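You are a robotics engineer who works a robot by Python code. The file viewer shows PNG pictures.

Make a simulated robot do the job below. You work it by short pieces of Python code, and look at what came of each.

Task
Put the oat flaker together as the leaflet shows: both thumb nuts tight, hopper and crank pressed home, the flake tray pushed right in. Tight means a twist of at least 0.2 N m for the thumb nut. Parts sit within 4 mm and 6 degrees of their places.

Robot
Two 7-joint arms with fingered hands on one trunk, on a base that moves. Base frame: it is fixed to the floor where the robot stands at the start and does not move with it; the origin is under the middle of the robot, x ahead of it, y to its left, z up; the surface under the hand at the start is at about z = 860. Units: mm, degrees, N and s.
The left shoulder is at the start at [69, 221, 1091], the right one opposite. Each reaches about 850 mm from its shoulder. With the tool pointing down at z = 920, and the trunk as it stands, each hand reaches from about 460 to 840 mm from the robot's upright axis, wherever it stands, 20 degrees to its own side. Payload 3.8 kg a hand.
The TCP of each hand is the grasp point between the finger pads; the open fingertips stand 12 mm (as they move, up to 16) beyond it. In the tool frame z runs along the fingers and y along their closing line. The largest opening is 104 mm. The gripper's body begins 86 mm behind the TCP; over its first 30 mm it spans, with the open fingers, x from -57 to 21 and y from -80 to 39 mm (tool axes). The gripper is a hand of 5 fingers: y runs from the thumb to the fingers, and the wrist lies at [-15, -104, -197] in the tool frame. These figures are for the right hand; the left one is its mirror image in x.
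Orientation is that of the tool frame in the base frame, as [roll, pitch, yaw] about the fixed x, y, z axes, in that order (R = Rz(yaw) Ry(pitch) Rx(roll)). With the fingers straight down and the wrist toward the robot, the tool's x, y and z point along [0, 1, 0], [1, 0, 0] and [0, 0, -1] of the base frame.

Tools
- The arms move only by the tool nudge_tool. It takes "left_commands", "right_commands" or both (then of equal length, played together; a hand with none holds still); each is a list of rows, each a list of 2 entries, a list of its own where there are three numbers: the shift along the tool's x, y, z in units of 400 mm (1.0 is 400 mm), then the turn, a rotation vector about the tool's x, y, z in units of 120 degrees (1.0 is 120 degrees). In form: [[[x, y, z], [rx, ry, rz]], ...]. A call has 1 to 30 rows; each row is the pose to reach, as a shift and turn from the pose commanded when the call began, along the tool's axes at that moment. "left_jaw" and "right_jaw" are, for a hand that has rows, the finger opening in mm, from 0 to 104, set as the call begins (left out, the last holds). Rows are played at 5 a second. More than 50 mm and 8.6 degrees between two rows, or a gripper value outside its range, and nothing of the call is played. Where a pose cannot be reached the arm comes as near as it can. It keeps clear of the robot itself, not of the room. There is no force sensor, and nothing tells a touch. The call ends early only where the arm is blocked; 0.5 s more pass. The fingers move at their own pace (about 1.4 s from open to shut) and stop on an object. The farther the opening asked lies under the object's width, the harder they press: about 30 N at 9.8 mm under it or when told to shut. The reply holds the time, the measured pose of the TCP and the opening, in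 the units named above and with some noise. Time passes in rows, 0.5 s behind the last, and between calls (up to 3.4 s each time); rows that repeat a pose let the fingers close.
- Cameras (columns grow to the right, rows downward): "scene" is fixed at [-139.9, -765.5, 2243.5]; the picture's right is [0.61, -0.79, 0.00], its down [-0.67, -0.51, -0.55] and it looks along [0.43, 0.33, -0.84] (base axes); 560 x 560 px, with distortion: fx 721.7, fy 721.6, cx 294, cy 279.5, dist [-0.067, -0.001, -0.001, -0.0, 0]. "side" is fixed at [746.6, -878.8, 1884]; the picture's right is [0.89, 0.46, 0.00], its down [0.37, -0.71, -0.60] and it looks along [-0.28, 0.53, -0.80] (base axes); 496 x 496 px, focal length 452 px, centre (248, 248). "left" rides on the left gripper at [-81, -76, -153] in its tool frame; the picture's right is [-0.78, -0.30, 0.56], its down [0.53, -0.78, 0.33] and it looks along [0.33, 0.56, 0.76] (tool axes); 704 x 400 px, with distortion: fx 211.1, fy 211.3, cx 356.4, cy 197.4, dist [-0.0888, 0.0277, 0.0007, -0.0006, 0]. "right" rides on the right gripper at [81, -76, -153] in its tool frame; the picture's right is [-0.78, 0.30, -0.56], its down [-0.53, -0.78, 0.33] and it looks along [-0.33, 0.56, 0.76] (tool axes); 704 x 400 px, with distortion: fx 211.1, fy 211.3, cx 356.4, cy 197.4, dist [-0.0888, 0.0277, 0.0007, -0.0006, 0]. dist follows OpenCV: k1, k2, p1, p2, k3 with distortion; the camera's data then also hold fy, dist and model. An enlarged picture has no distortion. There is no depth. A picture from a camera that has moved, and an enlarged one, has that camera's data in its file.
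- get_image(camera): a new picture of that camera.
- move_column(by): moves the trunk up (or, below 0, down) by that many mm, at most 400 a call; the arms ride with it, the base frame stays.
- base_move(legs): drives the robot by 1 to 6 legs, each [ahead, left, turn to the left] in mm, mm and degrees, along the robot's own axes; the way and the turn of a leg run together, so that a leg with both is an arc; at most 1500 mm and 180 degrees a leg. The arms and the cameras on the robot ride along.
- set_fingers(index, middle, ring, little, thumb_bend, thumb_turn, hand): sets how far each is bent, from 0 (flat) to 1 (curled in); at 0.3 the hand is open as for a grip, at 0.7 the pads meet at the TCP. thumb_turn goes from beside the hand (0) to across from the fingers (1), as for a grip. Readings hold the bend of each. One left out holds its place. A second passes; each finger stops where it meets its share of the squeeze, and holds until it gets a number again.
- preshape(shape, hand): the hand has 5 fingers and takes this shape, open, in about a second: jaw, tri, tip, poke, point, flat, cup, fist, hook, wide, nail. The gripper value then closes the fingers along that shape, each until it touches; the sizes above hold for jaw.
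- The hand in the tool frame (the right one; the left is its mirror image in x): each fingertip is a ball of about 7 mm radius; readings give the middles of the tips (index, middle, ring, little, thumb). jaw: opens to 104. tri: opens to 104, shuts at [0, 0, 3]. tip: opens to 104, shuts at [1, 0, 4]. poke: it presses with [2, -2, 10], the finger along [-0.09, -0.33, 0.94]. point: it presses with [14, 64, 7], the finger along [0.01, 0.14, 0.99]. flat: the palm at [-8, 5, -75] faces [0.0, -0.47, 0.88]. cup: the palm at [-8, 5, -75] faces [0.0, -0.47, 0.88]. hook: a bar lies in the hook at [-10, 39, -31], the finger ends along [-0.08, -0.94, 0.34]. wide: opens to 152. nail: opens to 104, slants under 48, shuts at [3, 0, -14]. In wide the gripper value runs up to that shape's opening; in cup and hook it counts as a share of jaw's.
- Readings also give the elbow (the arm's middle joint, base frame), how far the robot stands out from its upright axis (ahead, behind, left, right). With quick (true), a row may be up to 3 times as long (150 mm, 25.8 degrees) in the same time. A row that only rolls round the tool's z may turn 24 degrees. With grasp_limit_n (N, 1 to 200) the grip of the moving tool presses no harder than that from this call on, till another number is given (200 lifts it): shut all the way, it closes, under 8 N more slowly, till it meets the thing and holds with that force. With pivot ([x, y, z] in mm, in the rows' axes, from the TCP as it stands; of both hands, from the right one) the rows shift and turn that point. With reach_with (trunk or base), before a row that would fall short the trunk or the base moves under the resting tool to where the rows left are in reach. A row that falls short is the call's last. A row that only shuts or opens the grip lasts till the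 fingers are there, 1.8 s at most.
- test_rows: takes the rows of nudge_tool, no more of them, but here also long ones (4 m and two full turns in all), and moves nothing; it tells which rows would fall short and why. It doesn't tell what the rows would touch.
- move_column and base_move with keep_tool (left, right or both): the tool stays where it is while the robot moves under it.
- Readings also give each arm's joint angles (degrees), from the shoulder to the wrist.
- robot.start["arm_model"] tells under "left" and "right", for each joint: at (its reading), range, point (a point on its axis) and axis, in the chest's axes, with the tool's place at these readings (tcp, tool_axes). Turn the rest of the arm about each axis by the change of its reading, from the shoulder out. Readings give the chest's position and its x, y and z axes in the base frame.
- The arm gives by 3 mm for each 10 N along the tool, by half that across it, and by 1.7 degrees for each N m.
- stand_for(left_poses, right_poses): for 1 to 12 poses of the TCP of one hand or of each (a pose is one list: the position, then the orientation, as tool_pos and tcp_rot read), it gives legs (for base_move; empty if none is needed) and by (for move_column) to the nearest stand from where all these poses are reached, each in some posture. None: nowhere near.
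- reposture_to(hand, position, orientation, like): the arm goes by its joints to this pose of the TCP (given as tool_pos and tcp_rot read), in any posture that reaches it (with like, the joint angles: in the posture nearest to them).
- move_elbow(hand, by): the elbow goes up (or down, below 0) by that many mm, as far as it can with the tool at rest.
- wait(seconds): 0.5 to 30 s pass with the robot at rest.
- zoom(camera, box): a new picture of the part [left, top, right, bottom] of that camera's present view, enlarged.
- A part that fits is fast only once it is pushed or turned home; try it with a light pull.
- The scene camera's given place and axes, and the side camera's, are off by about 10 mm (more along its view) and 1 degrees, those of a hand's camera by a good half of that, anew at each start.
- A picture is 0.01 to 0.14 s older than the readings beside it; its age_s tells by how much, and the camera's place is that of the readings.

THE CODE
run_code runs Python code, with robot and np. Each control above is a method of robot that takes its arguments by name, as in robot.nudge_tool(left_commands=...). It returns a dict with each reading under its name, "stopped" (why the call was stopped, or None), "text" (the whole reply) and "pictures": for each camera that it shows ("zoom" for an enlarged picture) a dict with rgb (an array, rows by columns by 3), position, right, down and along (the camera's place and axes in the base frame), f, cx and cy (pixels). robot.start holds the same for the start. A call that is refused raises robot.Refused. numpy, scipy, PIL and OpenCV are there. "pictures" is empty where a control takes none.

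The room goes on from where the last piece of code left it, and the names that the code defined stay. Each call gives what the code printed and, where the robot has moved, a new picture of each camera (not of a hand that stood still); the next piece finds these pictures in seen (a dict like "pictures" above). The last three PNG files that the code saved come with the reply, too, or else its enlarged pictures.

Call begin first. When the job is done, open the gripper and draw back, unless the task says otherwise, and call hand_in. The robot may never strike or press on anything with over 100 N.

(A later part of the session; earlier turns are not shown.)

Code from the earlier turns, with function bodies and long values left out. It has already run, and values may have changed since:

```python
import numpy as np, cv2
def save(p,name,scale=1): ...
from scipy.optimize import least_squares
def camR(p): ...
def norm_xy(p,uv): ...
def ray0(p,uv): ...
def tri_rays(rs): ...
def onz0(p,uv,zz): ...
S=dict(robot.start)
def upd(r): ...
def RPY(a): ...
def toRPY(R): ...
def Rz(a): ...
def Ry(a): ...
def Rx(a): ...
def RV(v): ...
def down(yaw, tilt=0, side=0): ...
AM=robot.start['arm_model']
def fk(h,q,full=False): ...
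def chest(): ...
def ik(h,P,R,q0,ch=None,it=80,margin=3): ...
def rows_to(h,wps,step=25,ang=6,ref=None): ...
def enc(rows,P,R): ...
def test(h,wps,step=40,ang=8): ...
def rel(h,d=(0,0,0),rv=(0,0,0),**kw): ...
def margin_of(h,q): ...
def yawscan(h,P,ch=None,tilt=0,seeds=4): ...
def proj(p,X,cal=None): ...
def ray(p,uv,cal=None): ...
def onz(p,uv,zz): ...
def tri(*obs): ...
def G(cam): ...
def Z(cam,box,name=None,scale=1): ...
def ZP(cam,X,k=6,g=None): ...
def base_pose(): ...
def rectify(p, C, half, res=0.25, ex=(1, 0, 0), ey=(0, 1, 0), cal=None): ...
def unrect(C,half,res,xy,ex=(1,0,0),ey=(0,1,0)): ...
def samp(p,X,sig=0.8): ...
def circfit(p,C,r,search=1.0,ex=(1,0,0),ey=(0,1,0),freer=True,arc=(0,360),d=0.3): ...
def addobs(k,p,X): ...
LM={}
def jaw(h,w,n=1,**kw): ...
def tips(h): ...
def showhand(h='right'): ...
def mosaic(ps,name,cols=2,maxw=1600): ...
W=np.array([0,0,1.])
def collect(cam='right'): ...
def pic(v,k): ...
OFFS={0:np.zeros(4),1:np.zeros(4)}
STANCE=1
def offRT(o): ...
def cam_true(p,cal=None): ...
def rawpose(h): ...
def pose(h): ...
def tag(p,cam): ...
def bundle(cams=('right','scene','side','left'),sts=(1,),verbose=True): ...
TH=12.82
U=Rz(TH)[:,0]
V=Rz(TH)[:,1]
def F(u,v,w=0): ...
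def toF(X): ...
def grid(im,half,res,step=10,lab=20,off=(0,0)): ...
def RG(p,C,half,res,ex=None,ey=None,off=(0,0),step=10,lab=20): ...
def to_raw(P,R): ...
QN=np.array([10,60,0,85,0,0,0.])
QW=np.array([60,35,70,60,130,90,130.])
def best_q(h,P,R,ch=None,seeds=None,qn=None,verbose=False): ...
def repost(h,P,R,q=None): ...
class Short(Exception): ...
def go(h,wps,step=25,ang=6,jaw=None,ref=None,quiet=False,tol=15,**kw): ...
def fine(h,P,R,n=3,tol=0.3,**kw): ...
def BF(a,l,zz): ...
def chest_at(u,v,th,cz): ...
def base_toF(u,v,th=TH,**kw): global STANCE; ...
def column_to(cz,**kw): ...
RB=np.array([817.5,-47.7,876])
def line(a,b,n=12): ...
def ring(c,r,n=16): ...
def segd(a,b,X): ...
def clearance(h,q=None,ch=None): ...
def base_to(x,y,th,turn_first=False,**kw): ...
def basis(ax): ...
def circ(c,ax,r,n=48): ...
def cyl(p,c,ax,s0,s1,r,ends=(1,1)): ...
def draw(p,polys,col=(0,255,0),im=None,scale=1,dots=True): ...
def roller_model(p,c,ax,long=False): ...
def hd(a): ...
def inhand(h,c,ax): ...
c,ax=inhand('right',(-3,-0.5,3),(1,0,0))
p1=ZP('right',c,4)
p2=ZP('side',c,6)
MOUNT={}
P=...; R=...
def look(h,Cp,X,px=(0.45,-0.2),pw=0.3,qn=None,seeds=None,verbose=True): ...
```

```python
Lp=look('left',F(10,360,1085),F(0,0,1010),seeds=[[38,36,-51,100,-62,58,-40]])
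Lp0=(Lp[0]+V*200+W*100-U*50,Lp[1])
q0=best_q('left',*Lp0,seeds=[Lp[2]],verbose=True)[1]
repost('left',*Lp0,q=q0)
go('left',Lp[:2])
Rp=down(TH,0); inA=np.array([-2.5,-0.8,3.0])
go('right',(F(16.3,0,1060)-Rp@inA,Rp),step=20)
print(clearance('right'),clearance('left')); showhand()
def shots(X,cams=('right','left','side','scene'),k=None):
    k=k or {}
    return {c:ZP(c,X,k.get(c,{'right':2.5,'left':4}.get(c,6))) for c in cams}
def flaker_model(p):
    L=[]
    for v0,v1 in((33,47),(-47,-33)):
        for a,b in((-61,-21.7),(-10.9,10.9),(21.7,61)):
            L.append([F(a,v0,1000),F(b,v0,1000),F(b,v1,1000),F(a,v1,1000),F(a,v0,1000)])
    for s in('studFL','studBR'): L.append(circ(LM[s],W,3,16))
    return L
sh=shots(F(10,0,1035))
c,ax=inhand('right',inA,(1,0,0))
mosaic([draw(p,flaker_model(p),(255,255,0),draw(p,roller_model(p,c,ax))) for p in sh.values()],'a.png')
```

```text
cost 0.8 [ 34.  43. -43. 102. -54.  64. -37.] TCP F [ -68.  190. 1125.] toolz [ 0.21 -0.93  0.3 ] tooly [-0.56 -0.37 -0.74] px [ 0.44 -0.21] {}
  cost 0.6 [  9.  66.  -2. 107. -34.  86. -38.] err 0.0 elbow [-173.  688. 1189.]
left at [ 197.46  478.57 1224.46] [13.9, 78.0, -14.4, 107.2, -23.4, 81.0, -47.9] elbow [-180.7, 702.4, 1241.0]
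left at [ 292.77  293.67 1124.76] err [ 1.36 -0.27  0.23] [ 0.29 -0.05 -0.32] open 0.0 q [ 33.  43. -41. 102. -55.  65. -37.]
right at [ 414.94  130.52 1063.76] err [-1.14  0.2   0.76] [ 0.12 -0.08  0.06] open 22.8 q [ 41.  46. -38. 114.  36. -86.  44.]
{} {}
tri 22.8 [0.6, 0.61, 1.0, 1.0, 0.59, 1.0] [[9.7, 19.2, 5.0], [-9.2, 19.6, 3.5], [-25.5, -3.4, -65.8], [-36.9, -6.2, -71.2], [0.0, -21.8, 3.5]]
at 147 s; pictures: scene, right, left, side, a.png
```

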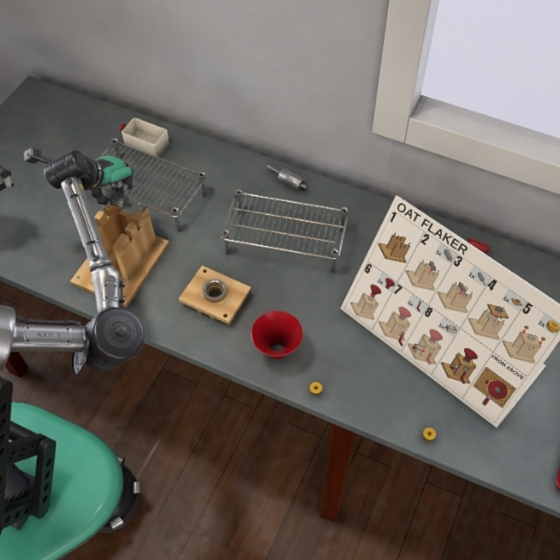

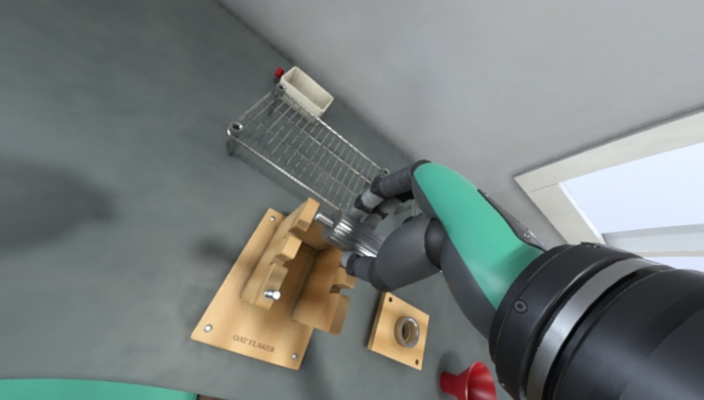

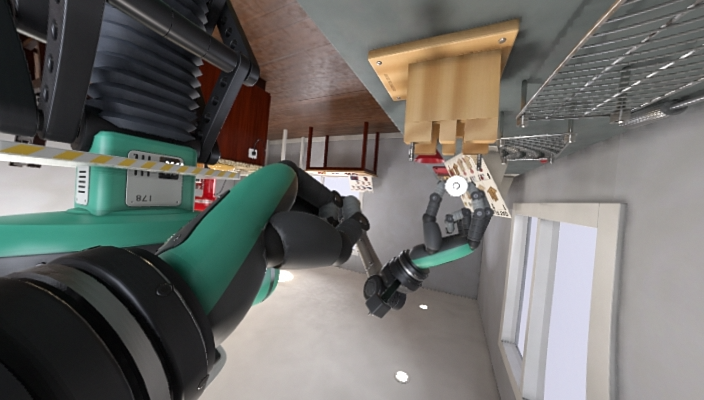

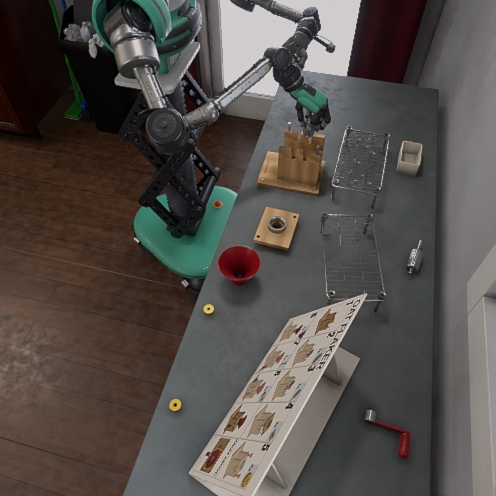

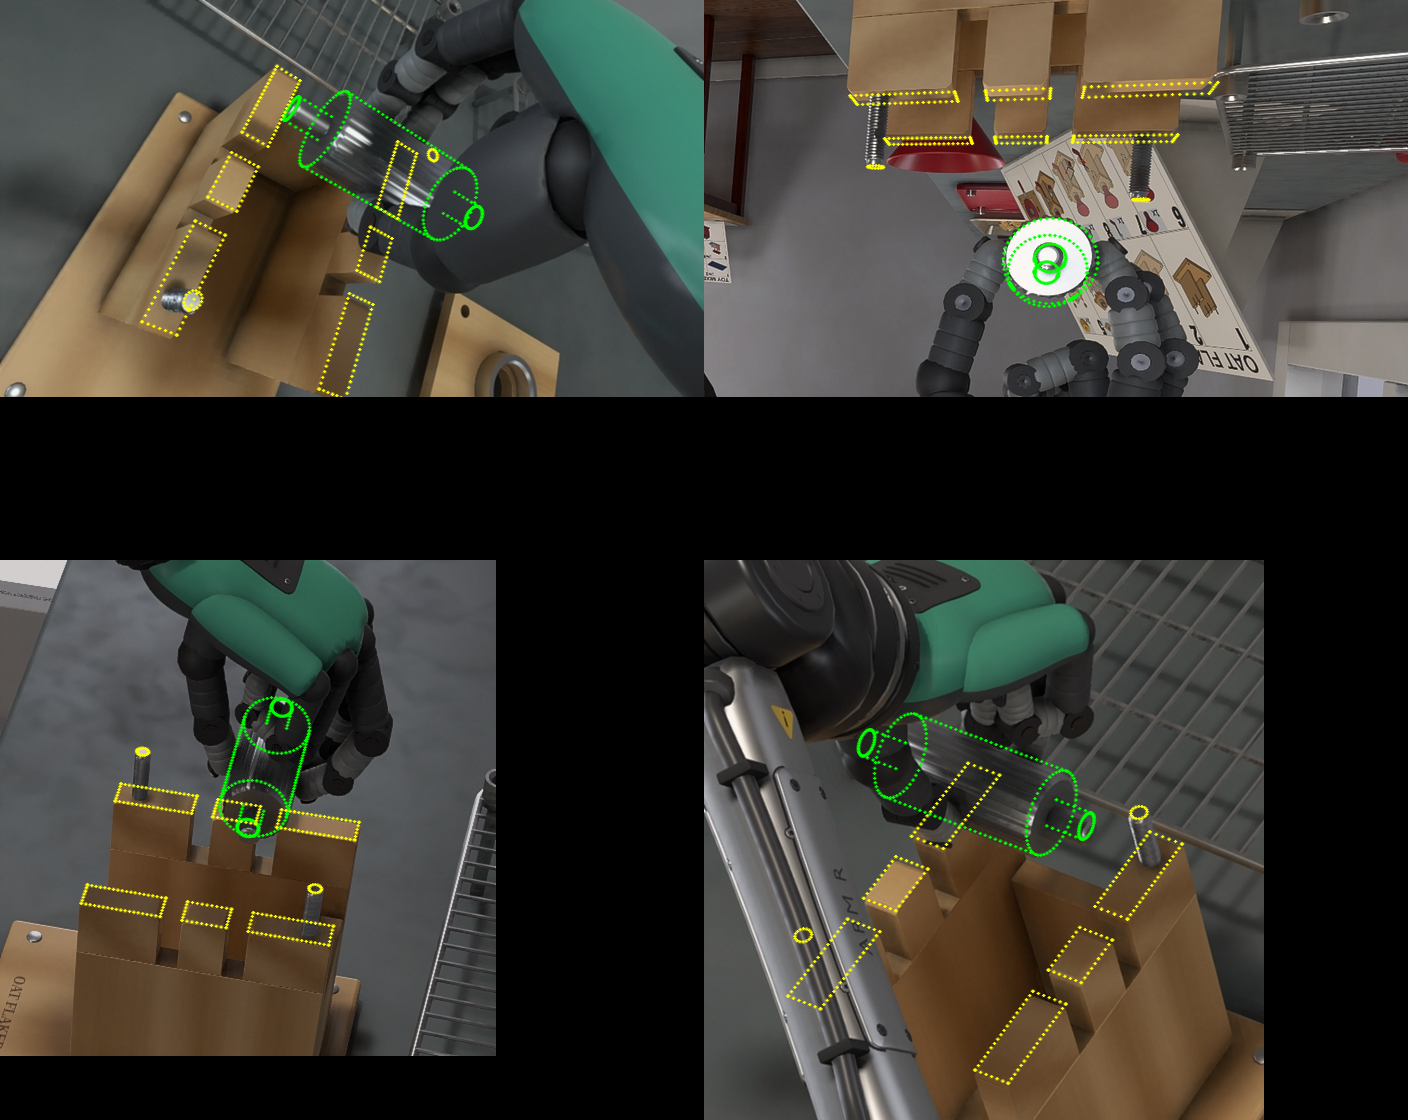

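```python
go('right',(F(16.3,0,1018)-Rp@inA,Rp),step=10)
def slotviews(u0,zc=1000):
    sh=shots(F(u0,0,zc+5),k={'left':6,'right':3.5})
    return [RG(sh['left'],F(u0,47,zc),35,0.14,W,U,off=(zc,u0),step=5,lab=10),RG(sh['side'],F(u0,-47,zc),35,0.14,W,U,off=(zc,u0),step=5,lab=10),RG(sh['scene'],F(u0,-47,zc),35,0.14,W,U,off=(zc,u0),step=5,lab=10)],sh
ims,sh=slotviews(16.3)
c,ax=inhand('right',inA,(1,0,0)); print(toF(c),toF(c+ax*47),toF(c-ax*47))
p=sh['right']; mosaic(ims,'a.png',3); save(draw(p,flaker_model(p),(255,255,0),draw(p,roller_model(p,c,ax),scale=2),scale=2),'b.png')
```

```text
right at [ 415.74  129.62 1020.06] err [-0.34 -0.7  -0.94] [0.1  0.02 0.06] open 22.8 q [ 38.  46. -41. 113.  33. -80.  45.]
[  15.81   -0.6  1017.06] [  15.76   46.4  1017.14] [  15.86  -47.6  1016.98]
at 149 s; pictures: scene, right, side, a.png, b.png
```

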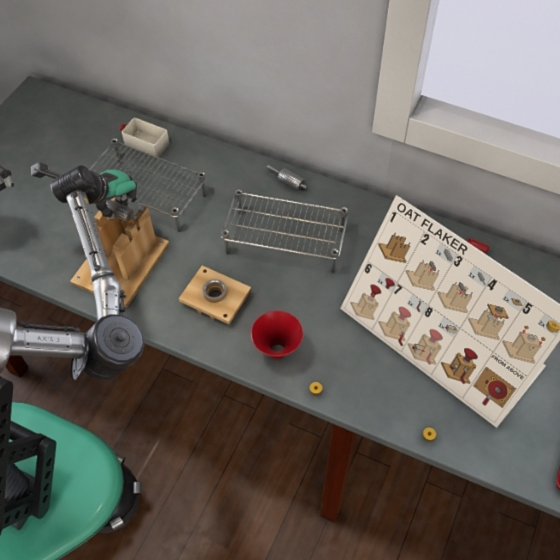

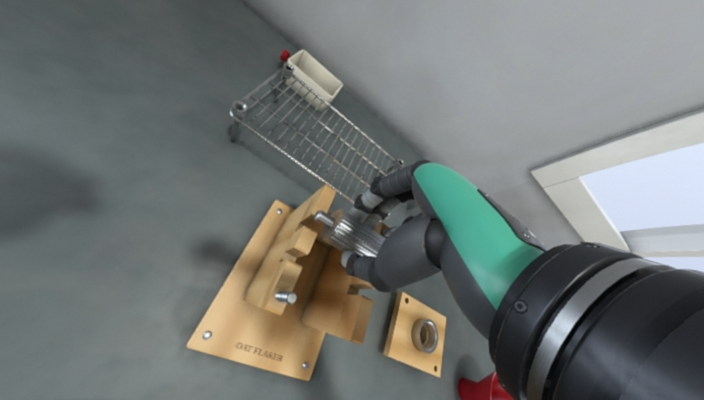

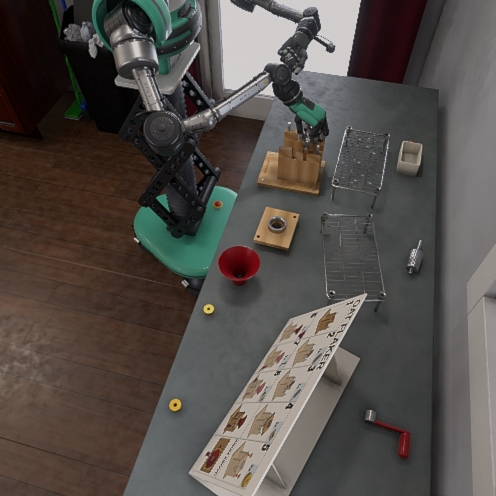

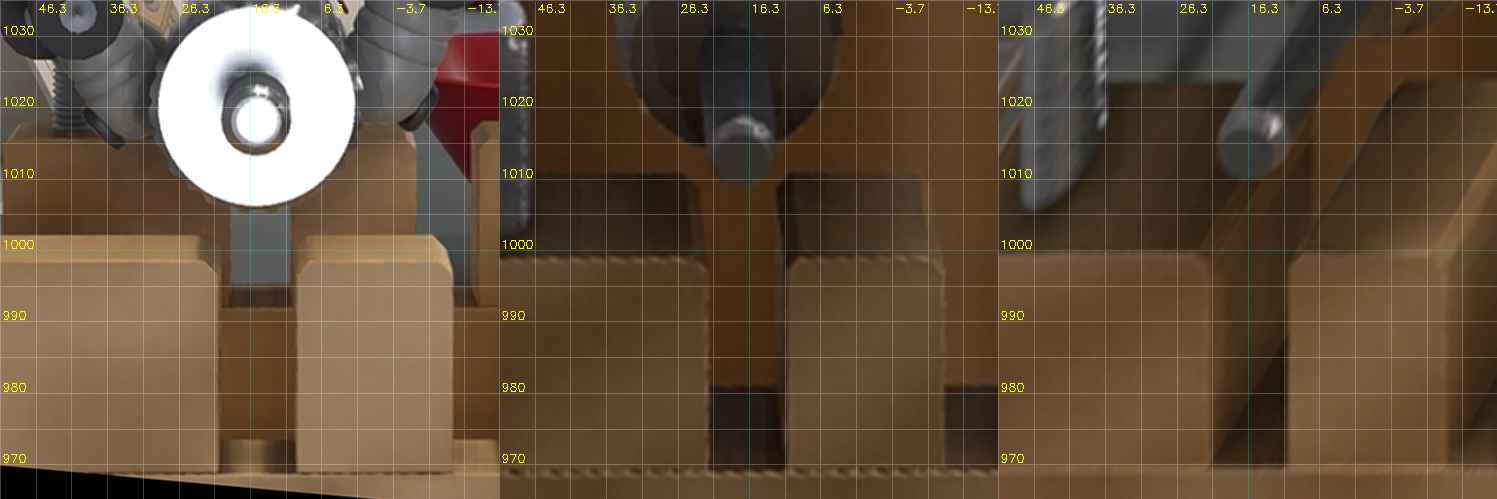

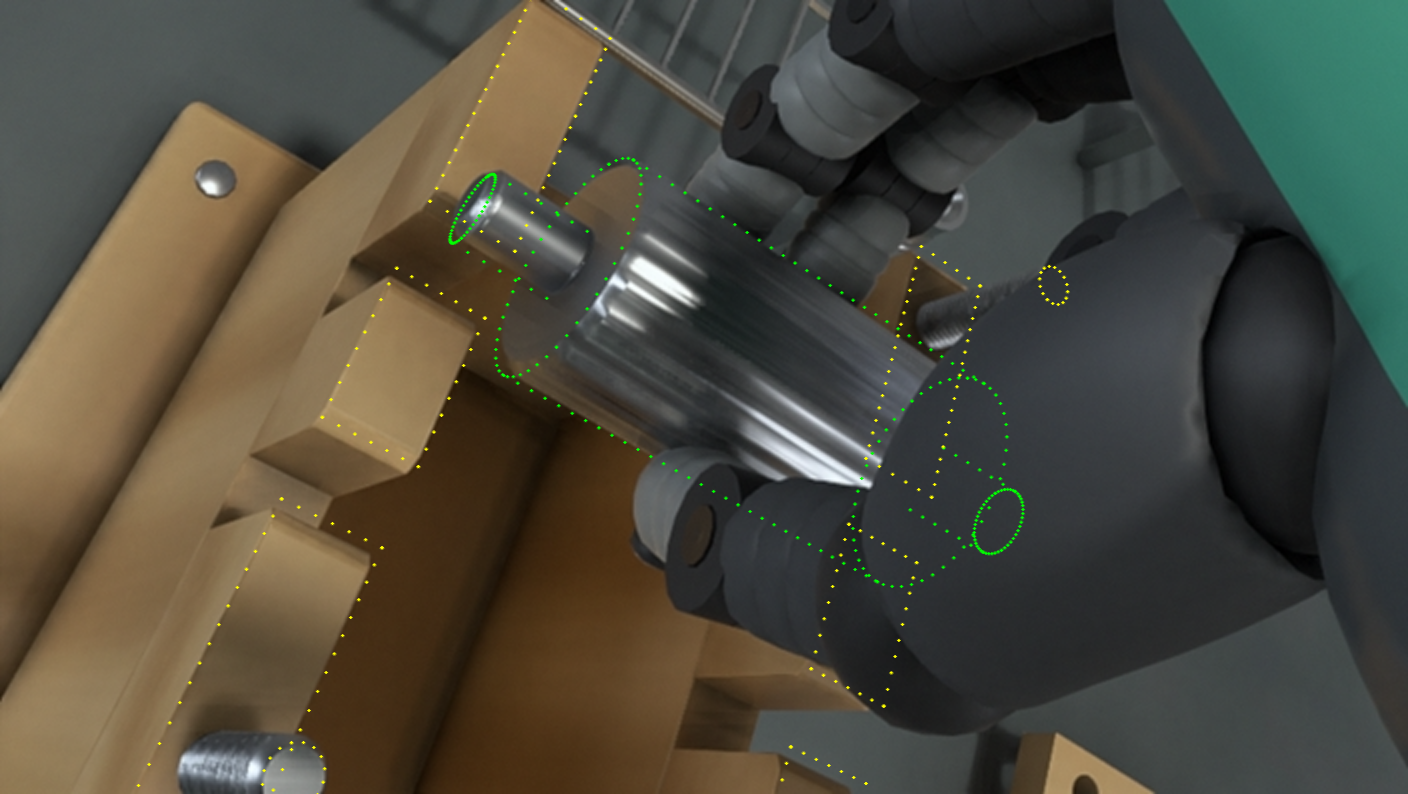

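```python
def turn_about(P,R,c,rv):
    Q=RV(rv); return c+Q@(P-c),Q@R
P,R=pose('right'); c=F(16.55,-0.3,1015.85)
inA=R.T@(c-P); axA=R.T@(V*np.cos(np.radians(3.75))+W*np.sin(np.radians(3.75))); print(inA,axA)
P1,R1=turn_about(P,R,c,-3.5*U)
go('right',(F(16.3,0,1004)-R1@inA,R1),step=4,ang=1.5)
c,ax=inhand('right',inA,axA); print(toF(c),toF(c+ax*47),toF(c-ax*47))
ims,sh=slotviews(16.3); mosaic(ims,'a.png',3); save(sh['right'],'b.png',1.5); showhand()
```

```text
[-2.2  -0.06  4.21] [ 1.    0.   -0.06]
right at [ 415.04  130.02 1008.06] err [-0.33 -0.08 -0.01] [-0.22  0.05  0.09] open 22.8 q [ 38.  45. -44. 112.  30. -81.  45.]
[  15.95   -0.02 1004.  ] [  15.88   46.98 1004.04] [  16.03  -47.02 1003.96]
tri 22.8 [0.6, 0.61, 1.0, 1.0, 0.59, 1.0] [[9.7, 19.2, 5.0], [-9.2, 19.6, 3.5], [-25.5, -3.4, -65.8], [-36.9, -6.2, -71.2], [0.0, -21.8, 3.5]]
at 150 s; pictures: scene, right, side, a.png, b.png
```

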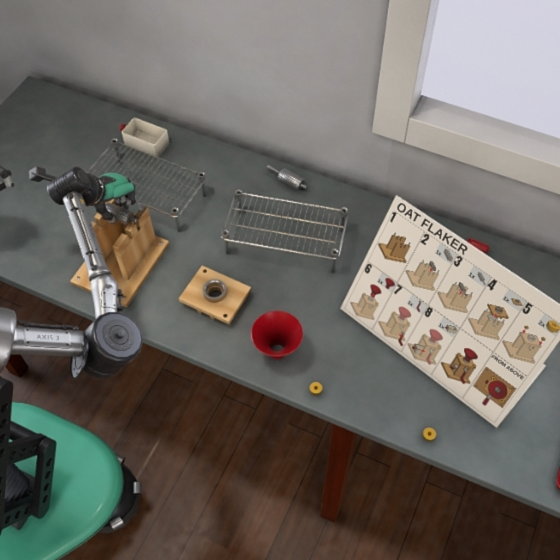

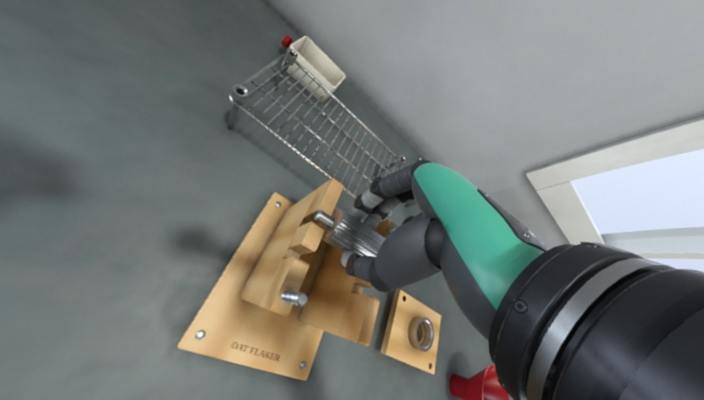

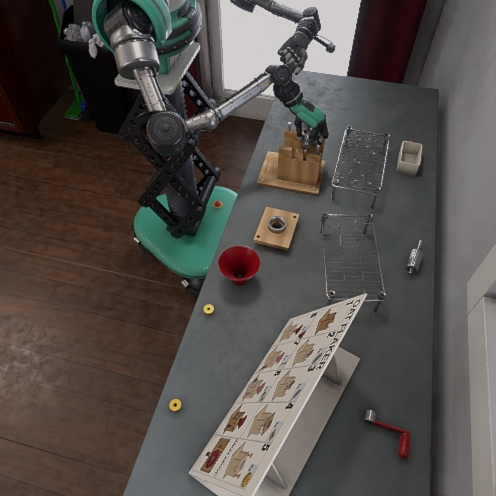

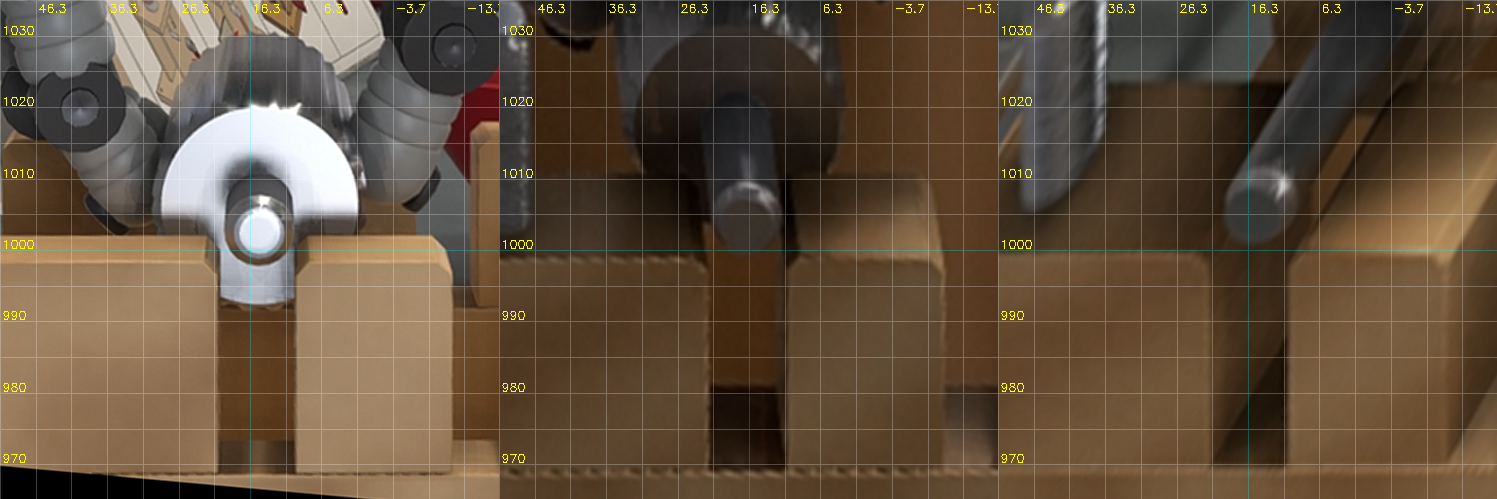

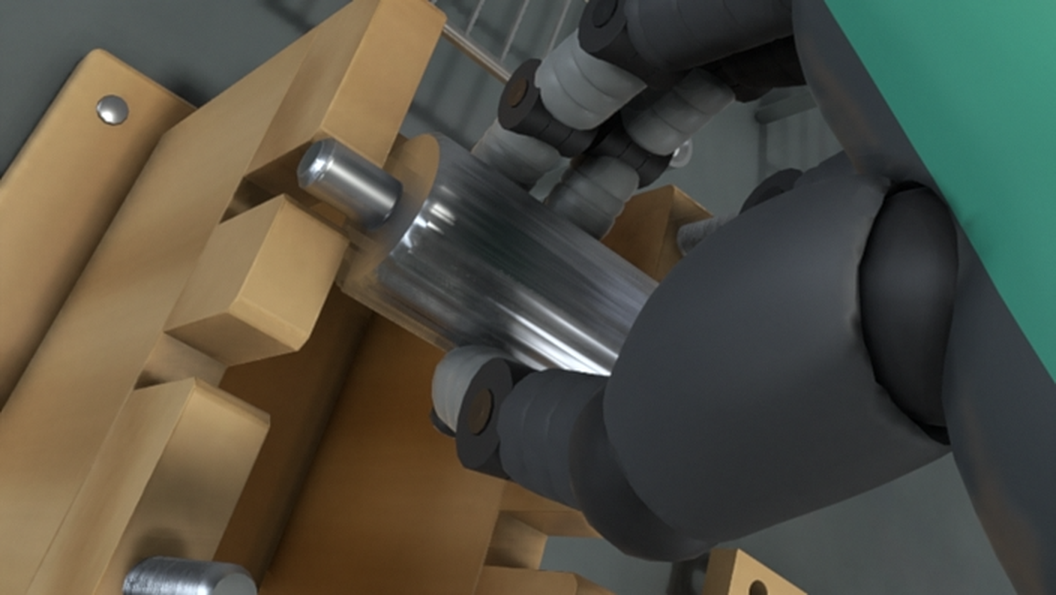

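```python
rel('right',U*0.3-W*15,step=3); showhand()
rel('right',-W*14.5,step=3); showhand()
c,ax=inhand('right',inA,axA); print(toF(c),toF(c+ax*47),toF(c-ax*47))
ims,sh=slotviews(16.3,985); mosaic(ims,'a.png',3); save(ZP('left',F(16,0,1000),3.5)['rgb'][::-1,::-1],'b.png',1.5)
```

```text
right at [416.54 129.91 992.86] err [ 1.21 -0.17 -0.2 ] [0. 0. 0.] open 22.7 q [ 37.  45. -44. 111.  28. -79.  46.]
tri 22.7 [0.6, 0.61, 1.0, 1.0, 0.59, 1.0] [[9.7, 19.2, 5.0], [-8.8, 18.1, 4.4], [-25.5, -3.4, -65.8], [-36.9, -6.2, -71.2], [0.0, -21.8, 3.5]]
right at [417.64 130.81 978.66] err [1.1 0.9 0.3] [ 0.02 -0.1   0.01] open 22.8 q [ 36.  44. -45. 110.  27. -78.  46.]
tri 22.8 [0.6, 0.61, 1.0, 1.0, 0.59, 1.0] [[9.7, 19.2, 5.0], [-8.8, 18.1, 4.4], [-25.5, -3.4, -65.8], [-36.9, -6.2, -71.2], [0.0, -21.8, 3.5]]
[ 18.68   0.18 974.6 ] [ 18.59  47.18 974.64] [ 18.76 -46.82 974.56]
at 153 s; pictures: scene, right, side, a.png, b.png
```

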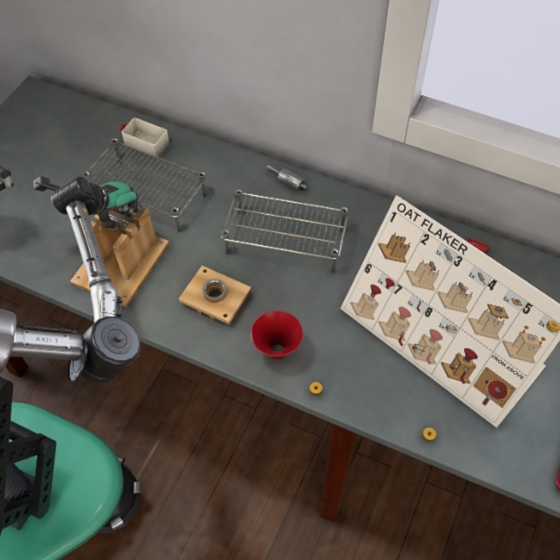

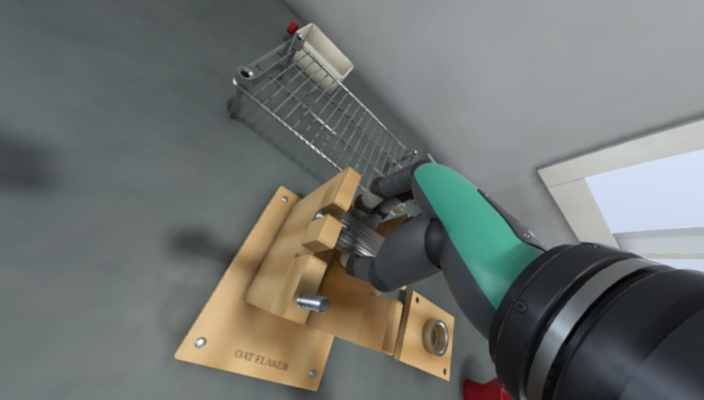

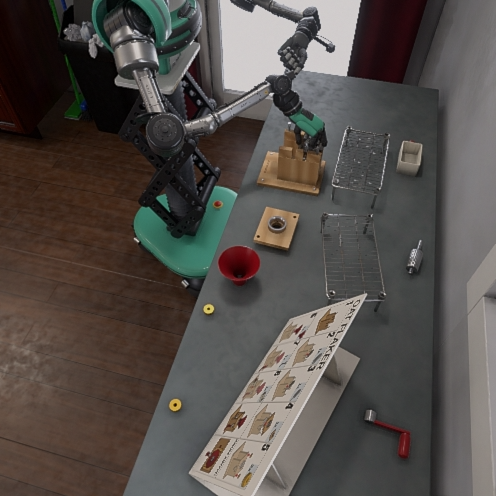

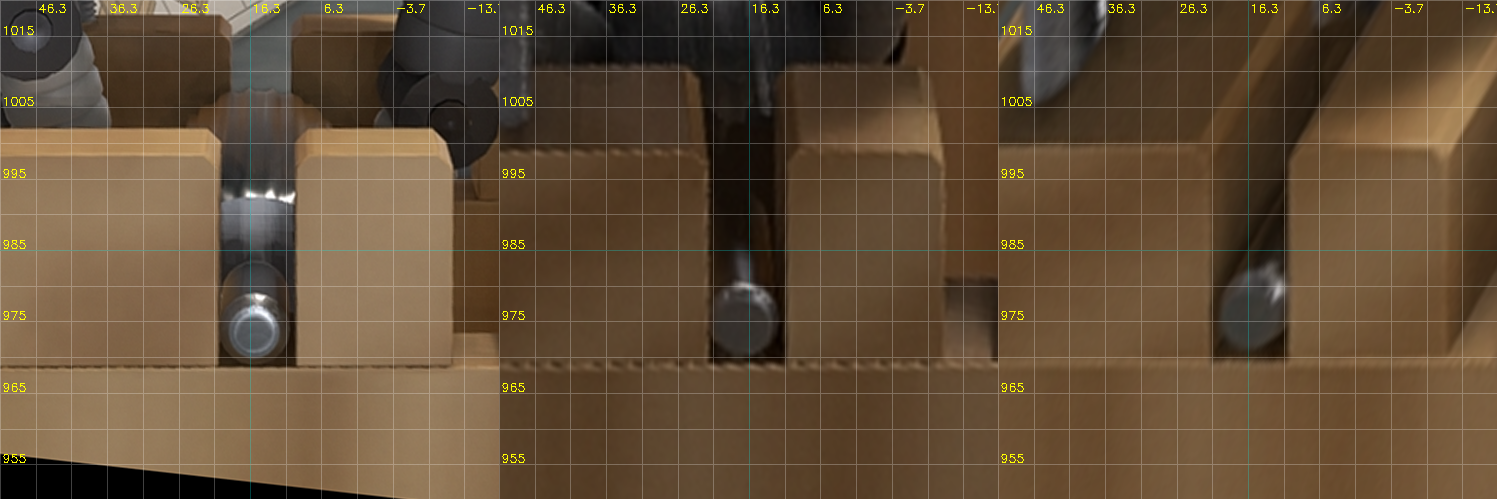

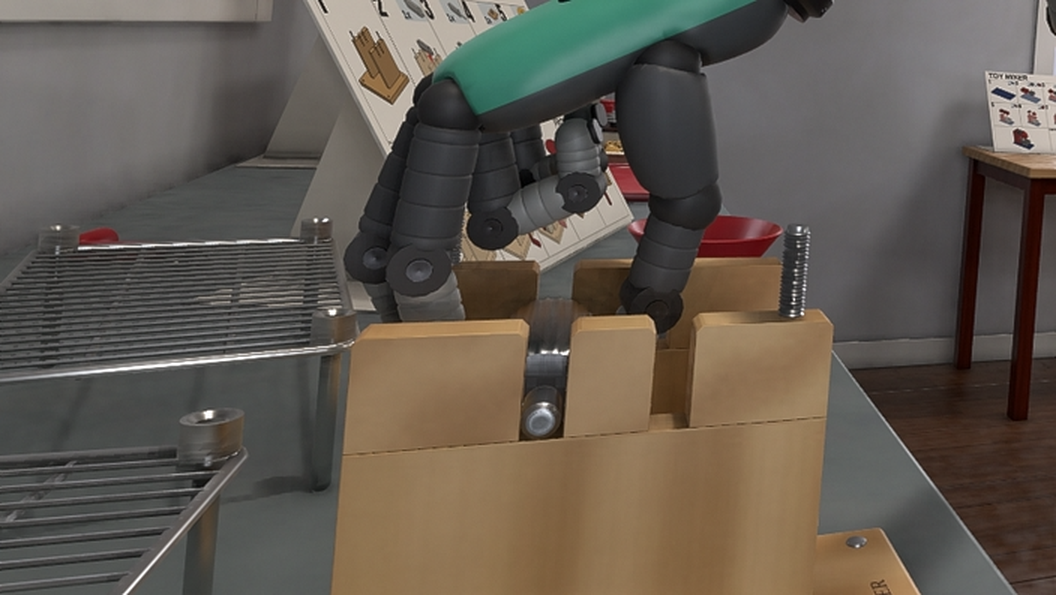

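```python
jaw('right',44,n=3); showhand()
rel('right',-U*1.5+W*50,step=6)
rel('right',W*110-V*60,step=20)
ims,sh=slotviews(16.3,985); mosaic(ims,'a.png',3); save(ZP('right',F(0,0,990),3),'b.png',1.5)
```

```text
tri 44.5 [0.53, 0.53, 0.95, 0.97, 0.53, 1.0] [[8.1, 29.4, 4.4], [-8.9, 28.8, 4.2], [-25.3, -6.7, -55.6], [-36.6, -8.0, -62.1], [-0.5, -30.5, 2.6]]
right at [ 415.24  131.02 1027.76] err [ 0.56  0.43 -0.4 ] [0. 0. 0.] open 44.5 q [ 40.  45. -42. 113.  31. -84.  44.]
right at [ 427.31   70.49 1138.56] err [-1.24 -2.02  0.8 ] [0. 0. 0.] open 44.5 q [ 48.  52. -32. 115.  46. -92.  37.]
at 159 s; pictures: scene, right, side, a.png, b.png
```

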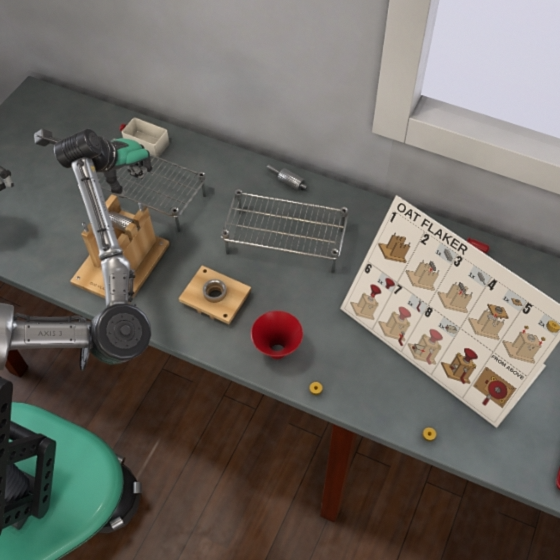

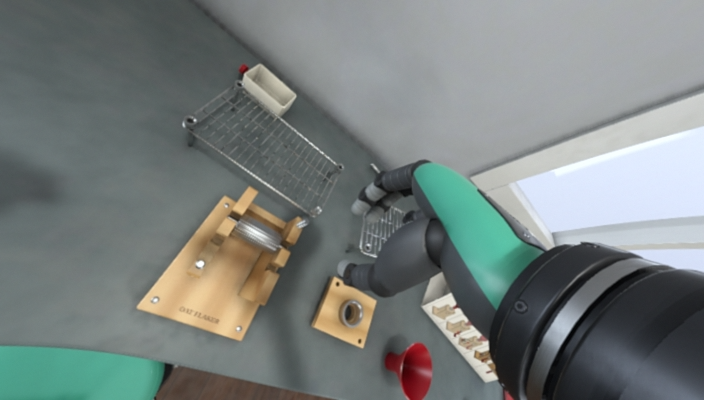

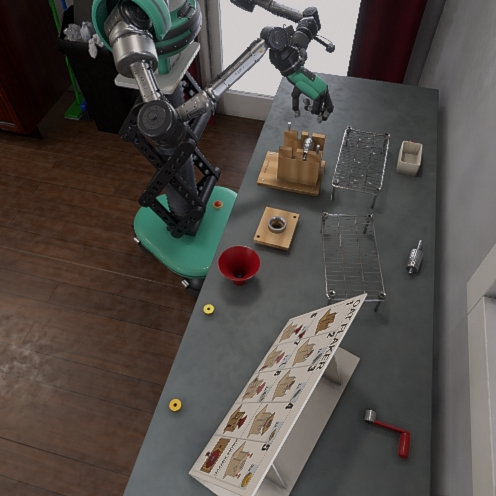

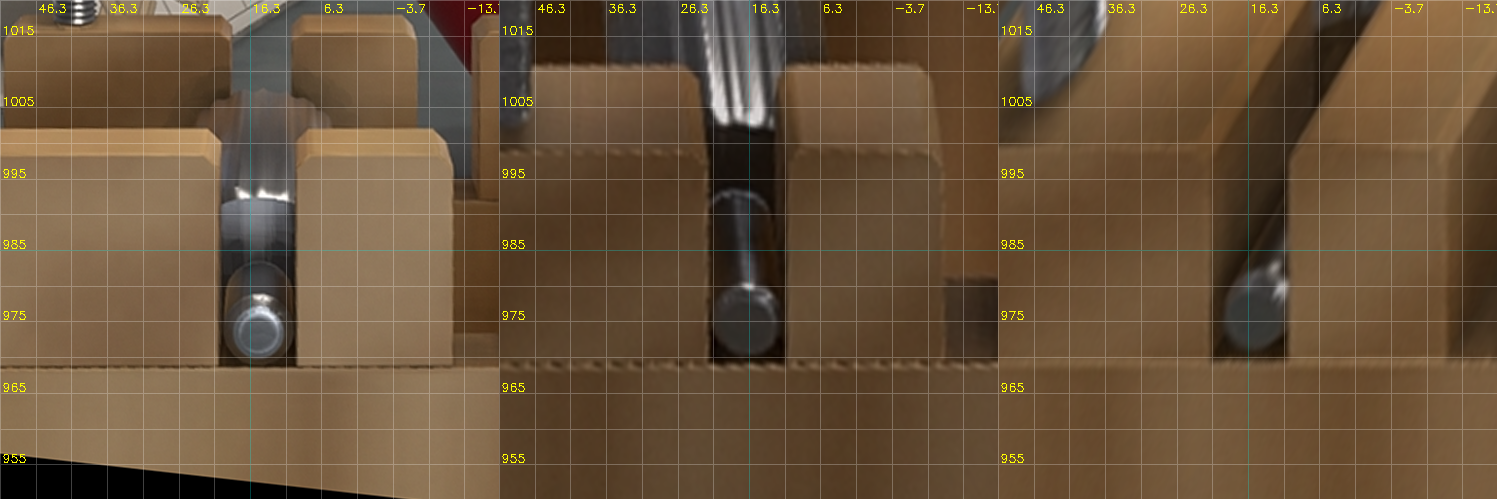

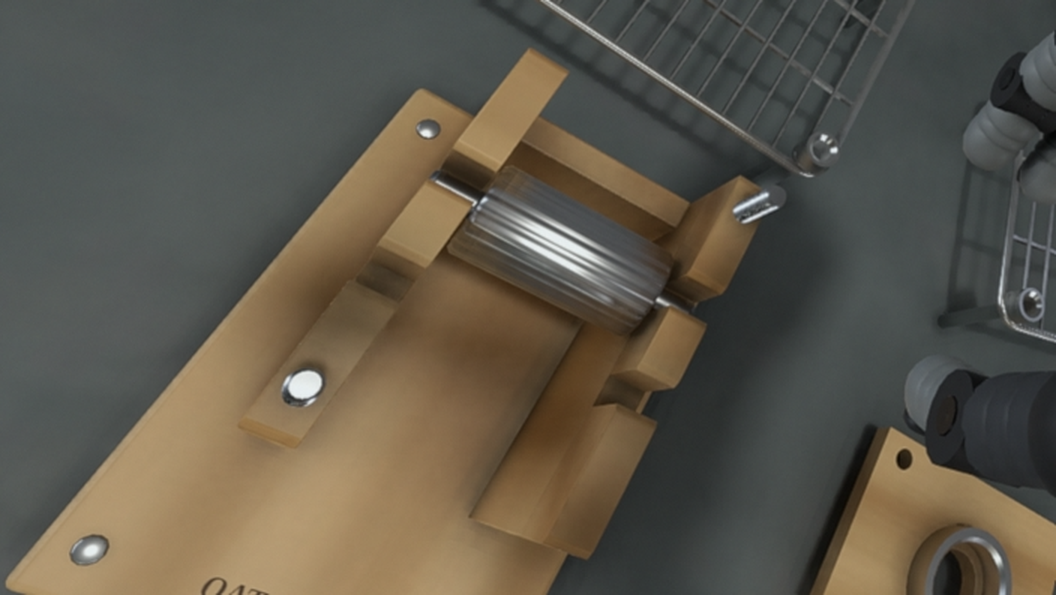

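```python
go('left',Lp0)
go('right',(F(0,-80,1270),down(TH,10)))
RgB=down(1,12)
for cz in [1190]:
  for v,th in [(-170,TH+20),(-120,TH+20),(-100,TH+10)]:
    ch=chest_at(-410,v,th,cz)
    o=best_q('right',RB+[0,0,3.5],RgB,ch,seeds=[[70,20,-60,50,15,-70,75]],qn=[70,40,-60,50,15,-70,75])
    print(cz,v,th,np.round(o[1]),round(o[2],1),np.round(toF(o[3])),clearance('right',o[1],ch))
ch=chest_at(-450,450,TH,1250)
for yaw in [-100,-80,-60,80,100,120]:
    o=best_q('right',F(-30,300,880),down(yaw),ch); print(yaw,round(o[0],1),np.round(o[1]),round(o[2],1),np.round(toF(o[3])),clearance('right',o[1],ch))
print(toF(pose('left')[0]))
```

```text
left at [ 198.85  476.06 1222.56] err [ 0.57 -1.8  -1.97] [ 0.06 -0.1  -0.04] open 0.0 q [ 13.  77. -13. 107. -25.  81. -47.]
right at [ 418.26   46.01 1270.96] err [ 0.55 -0.06  0.96] [ 0.17  0.14 -0.24] open 44.3 q [ 57.  55. -22. 118.  54. -98.  36.]
1190 -170 32.82 [ 58.  36. -47.  69.  15. -65.  60.] 0.0 [ -44. -437. 1046.] {'hopper': (20, 'elbow'), 'rack1': (93, 'cam'), 'rack2': (31, 'flange'), 'table': (99, 'flange'), 'wall': (109, 'flange')}
1190 -120 32.82 [ 59.  45. -52.  72.  22. -61.  61.] 0.0 [ -51. -427. 1063.] {'hopper': (35, 'elbow'), 'rack1': (93, 'cam'), 'rack2': (31, 'flange'), 'table': (99, 'flange'), 'wall': (109, 'flange')}
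1190 -100 22.82 [ 71.  32. -65.  59.  26. -55.  58.] 0.0 [ -67. -398. 1080.] {'hopper': (53, 'elbow'), 'rack1': (93, 'cam'), 'rack2': (31, 'flange'), 'table': (99, 'flange'), 'wall': (109, 'flange')}
-100 4.3 [  97.   21. -122.   91.  -87.   96.    1.] 0.1 [-137.  149. 1245.] {'table': (115, 'flange')}
-80 4.3 [  97.   23. -122.   99.  -99.   96.  -10.] 0.0 [-140.  138. 1246.] {'table': (115, 'flange')}
-60 4.4 [  90.   30. -114.  107. -118.  100.  -25.] 0.0 [-155.  105. 1216.] {'table': (115, 'flange')}
80 0.7 [ 22.  50. -34. 111.  71. -63. -33.] 0.0 [-333.   14. 1067.] {'flaker': (98, 'fore'), 'table': (115, 'flange')}
100 0.9 [ 29.  46. -36. 103.  82. -74. -56.] 0.0 [-308.   30. 1063.] {'flaker': (81, 'fore'), 'table': (115, 'flange')}
120 1.2 [ 35.  41. -39.  95.  86. -86. -75.] 0.0 [-278.   50. 1062.] {'flaker': (74, 'fore'), 'rack1': (113, 'flange'), 'table': (115, 'flange')}
[-117.88  387.91 1222.66]
at 164 s; pictures: scene, right, left, side
```

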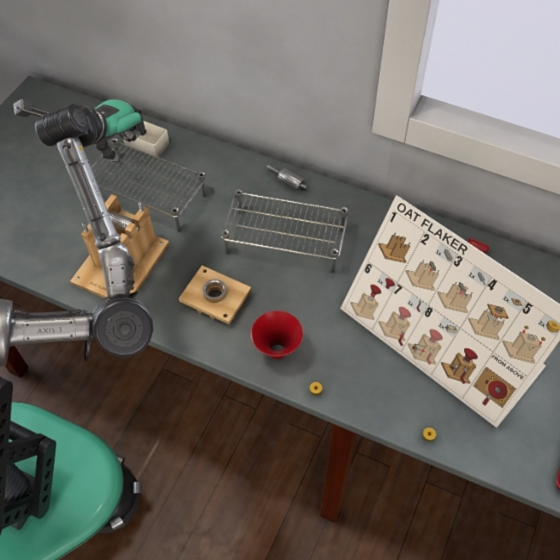

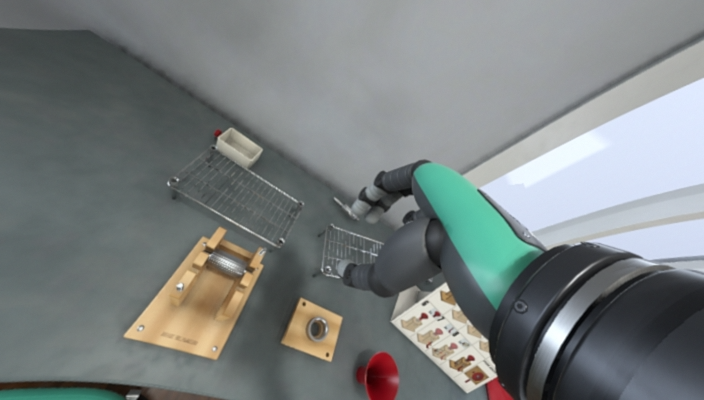

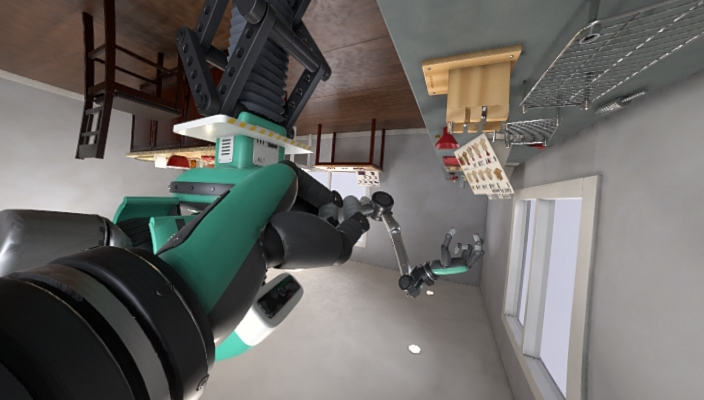

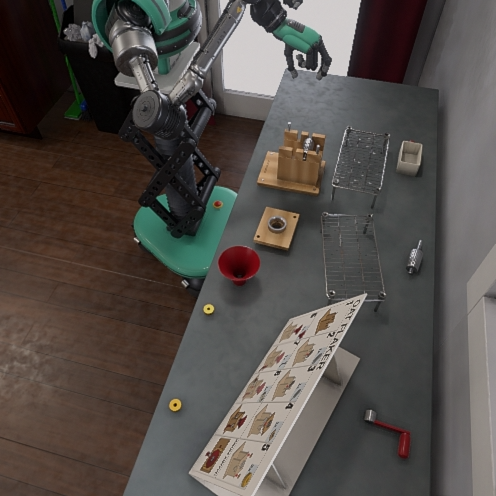

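```python
Lpark=(BF(330,330,1360),Rz(25)@Lp[1]); go('left',Lpark)
column_to(1190)
base_toF(-410,-100,TH+10,turn_first=True)
print(toF(pose('right')[0]),clearance('right'),clearance('left'))
go('right',[(RB+[-70,0,220],RgB),(RB+[-10,0,90],RgB)],jaw=45)
print(clearance('right'),S['right_elbow'])
p=ZP('right',RB,3.5)
mosaic([draw(p,roller_model(p,RB,hd(91),True)),RG(p,RB+[0,14,0],70,0.25,(1,0,0),(0,1,0),off=(817.5,-33.7))],'a.png',2)
```

```text
left at [ 129.2   597.91 1358.86] err [-1.6   1.46 -1.  ] [-0.09  0.17  0.16] open 0.0 q [ 34. 132. -47. 112.  21.  82. -67.]
chest [-122.6, 197.1, 1190.8] 5.7 R [ 416.47   47.91 1159.06] L [ 130.9   596.8  1249.36]
base [ 19.7 -70.   23.1] [548.0, 367.0, 583.0, 532.0] R [576.5, -126.5, 1158.5] L [199.0, 363.4, 1248.5]
[ 118.35 -282.81 1158.36] {'hopper': (73, 'elbow')} {}
right at [806.47 -47.39 965.66] err [-1.03  0.31 -0.34] [-0.01  0.3   0.48] open 45.2 q [ 65.  27. -41.  65.  18. -68.  44.]
{'hopper': (46, 'elbow'), 'rack2': (106, 'flange')} [412.9, -269.7, 1072.4]
at 175 s; pictures: scene, right, left, side, a.png
```

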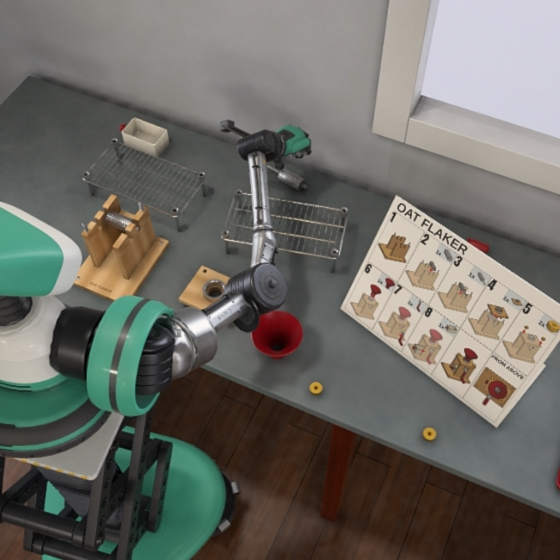

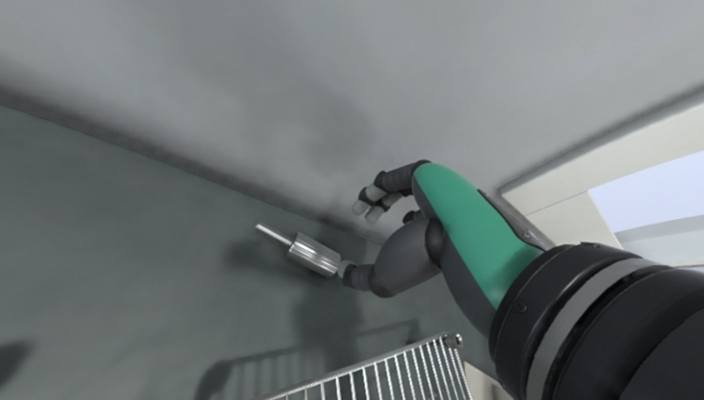

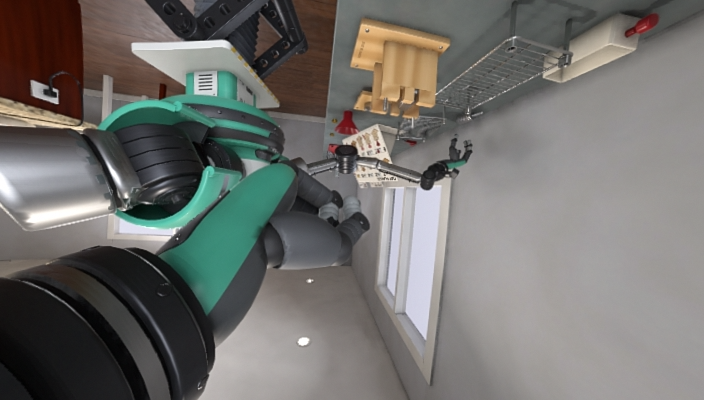

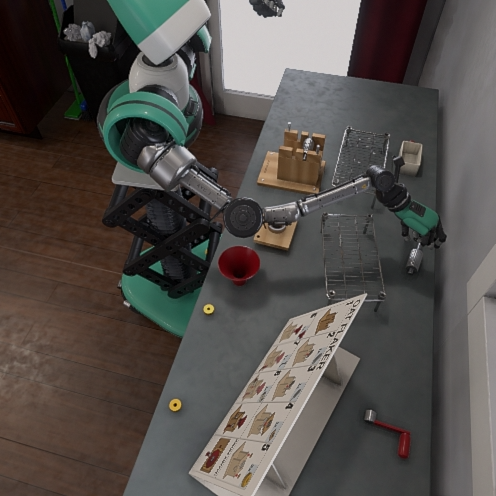

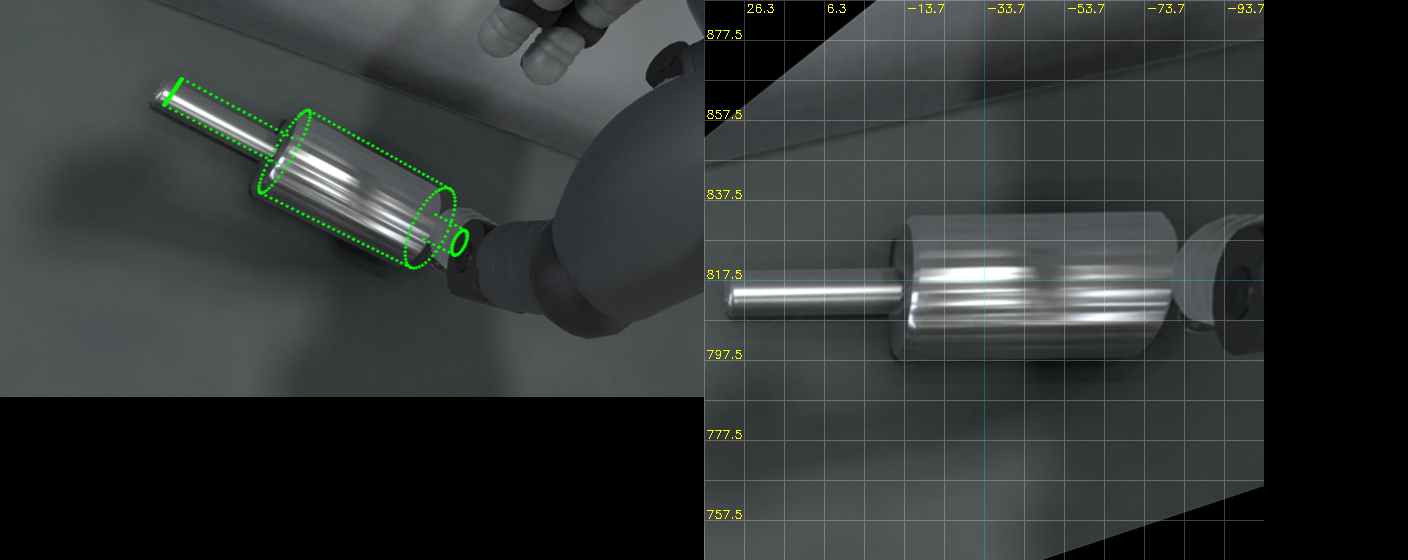

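```python
r=upd(robot.move_elbow(hand='right',by=60)); print(S['right_elbow'],S['right_joint angles'],clearance('right'))
RB2=np.array([815.3,-44.5,876]); inB=np.array([-2,-0.3,3.5]); Pg=RB2-RgB@inB
go('right',(Pg+[0,0,28],RgB),step=10); print(clearance('right'))
p=ZP('right',RB2,3)
go('right',(Pg,RgB),step=6); print(clearance('right')); showhand()
p1=ZP('right',RB2,3); p2=ZP('side',RB2+[0,0,20],6)
mosaic([draw(p,roller_model(p,RB2,hd(91),True)),draw(p1,roller_model(p1,RB2,hd(91),True))],'a.png',2)
```

```text
[428.3, -295.3, 1125.9] [79.7, 35.7, -70.3, 64.7, 34.7, -62.4, 56.8] {'hopper': (97, 'elbow'), 'rack2': (107, 'flange')}
right at [815.48 -42.21 906.76] err [ 0.65  0.3  -0.72] [-0.1   0.1  -0.22] open 45.2 q [ 77.  32. -73.  57.  32. -55.  60.]
{'hopper': (79, 'elbow'), 'rack1': (108, 'cam'), 'rack2': (54, 'flange'), 'wall': (111, 'flange')}
right at [814.88 -43.51 879.26] err [ 0.05 -1.   -0.22] [ 0.1  -0.1  -0.22] open 45.2 q [ 74.  30. -74.  54.  30. -52.  62.]
{'hopper': (68, 'elbow'), 'rack1': (89, 'cam'), 'rack2': (30, 'flange'), 'table': (99, 'flange'), 'wall': (112, 'flange')}
tri 45.2 [0.53, 0.53, 0.95, 0.96, 0.53, 1.0] [[8.1, 29.4, 4.4], [-8.9, 28.8, 4.2], [-24.9, -7.1, -55.3], [-36.6, -8.0, -62.1], [-0.2, -31.0, 3.0]]
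at 179 s; pictures: scene, right, side, a.png
```

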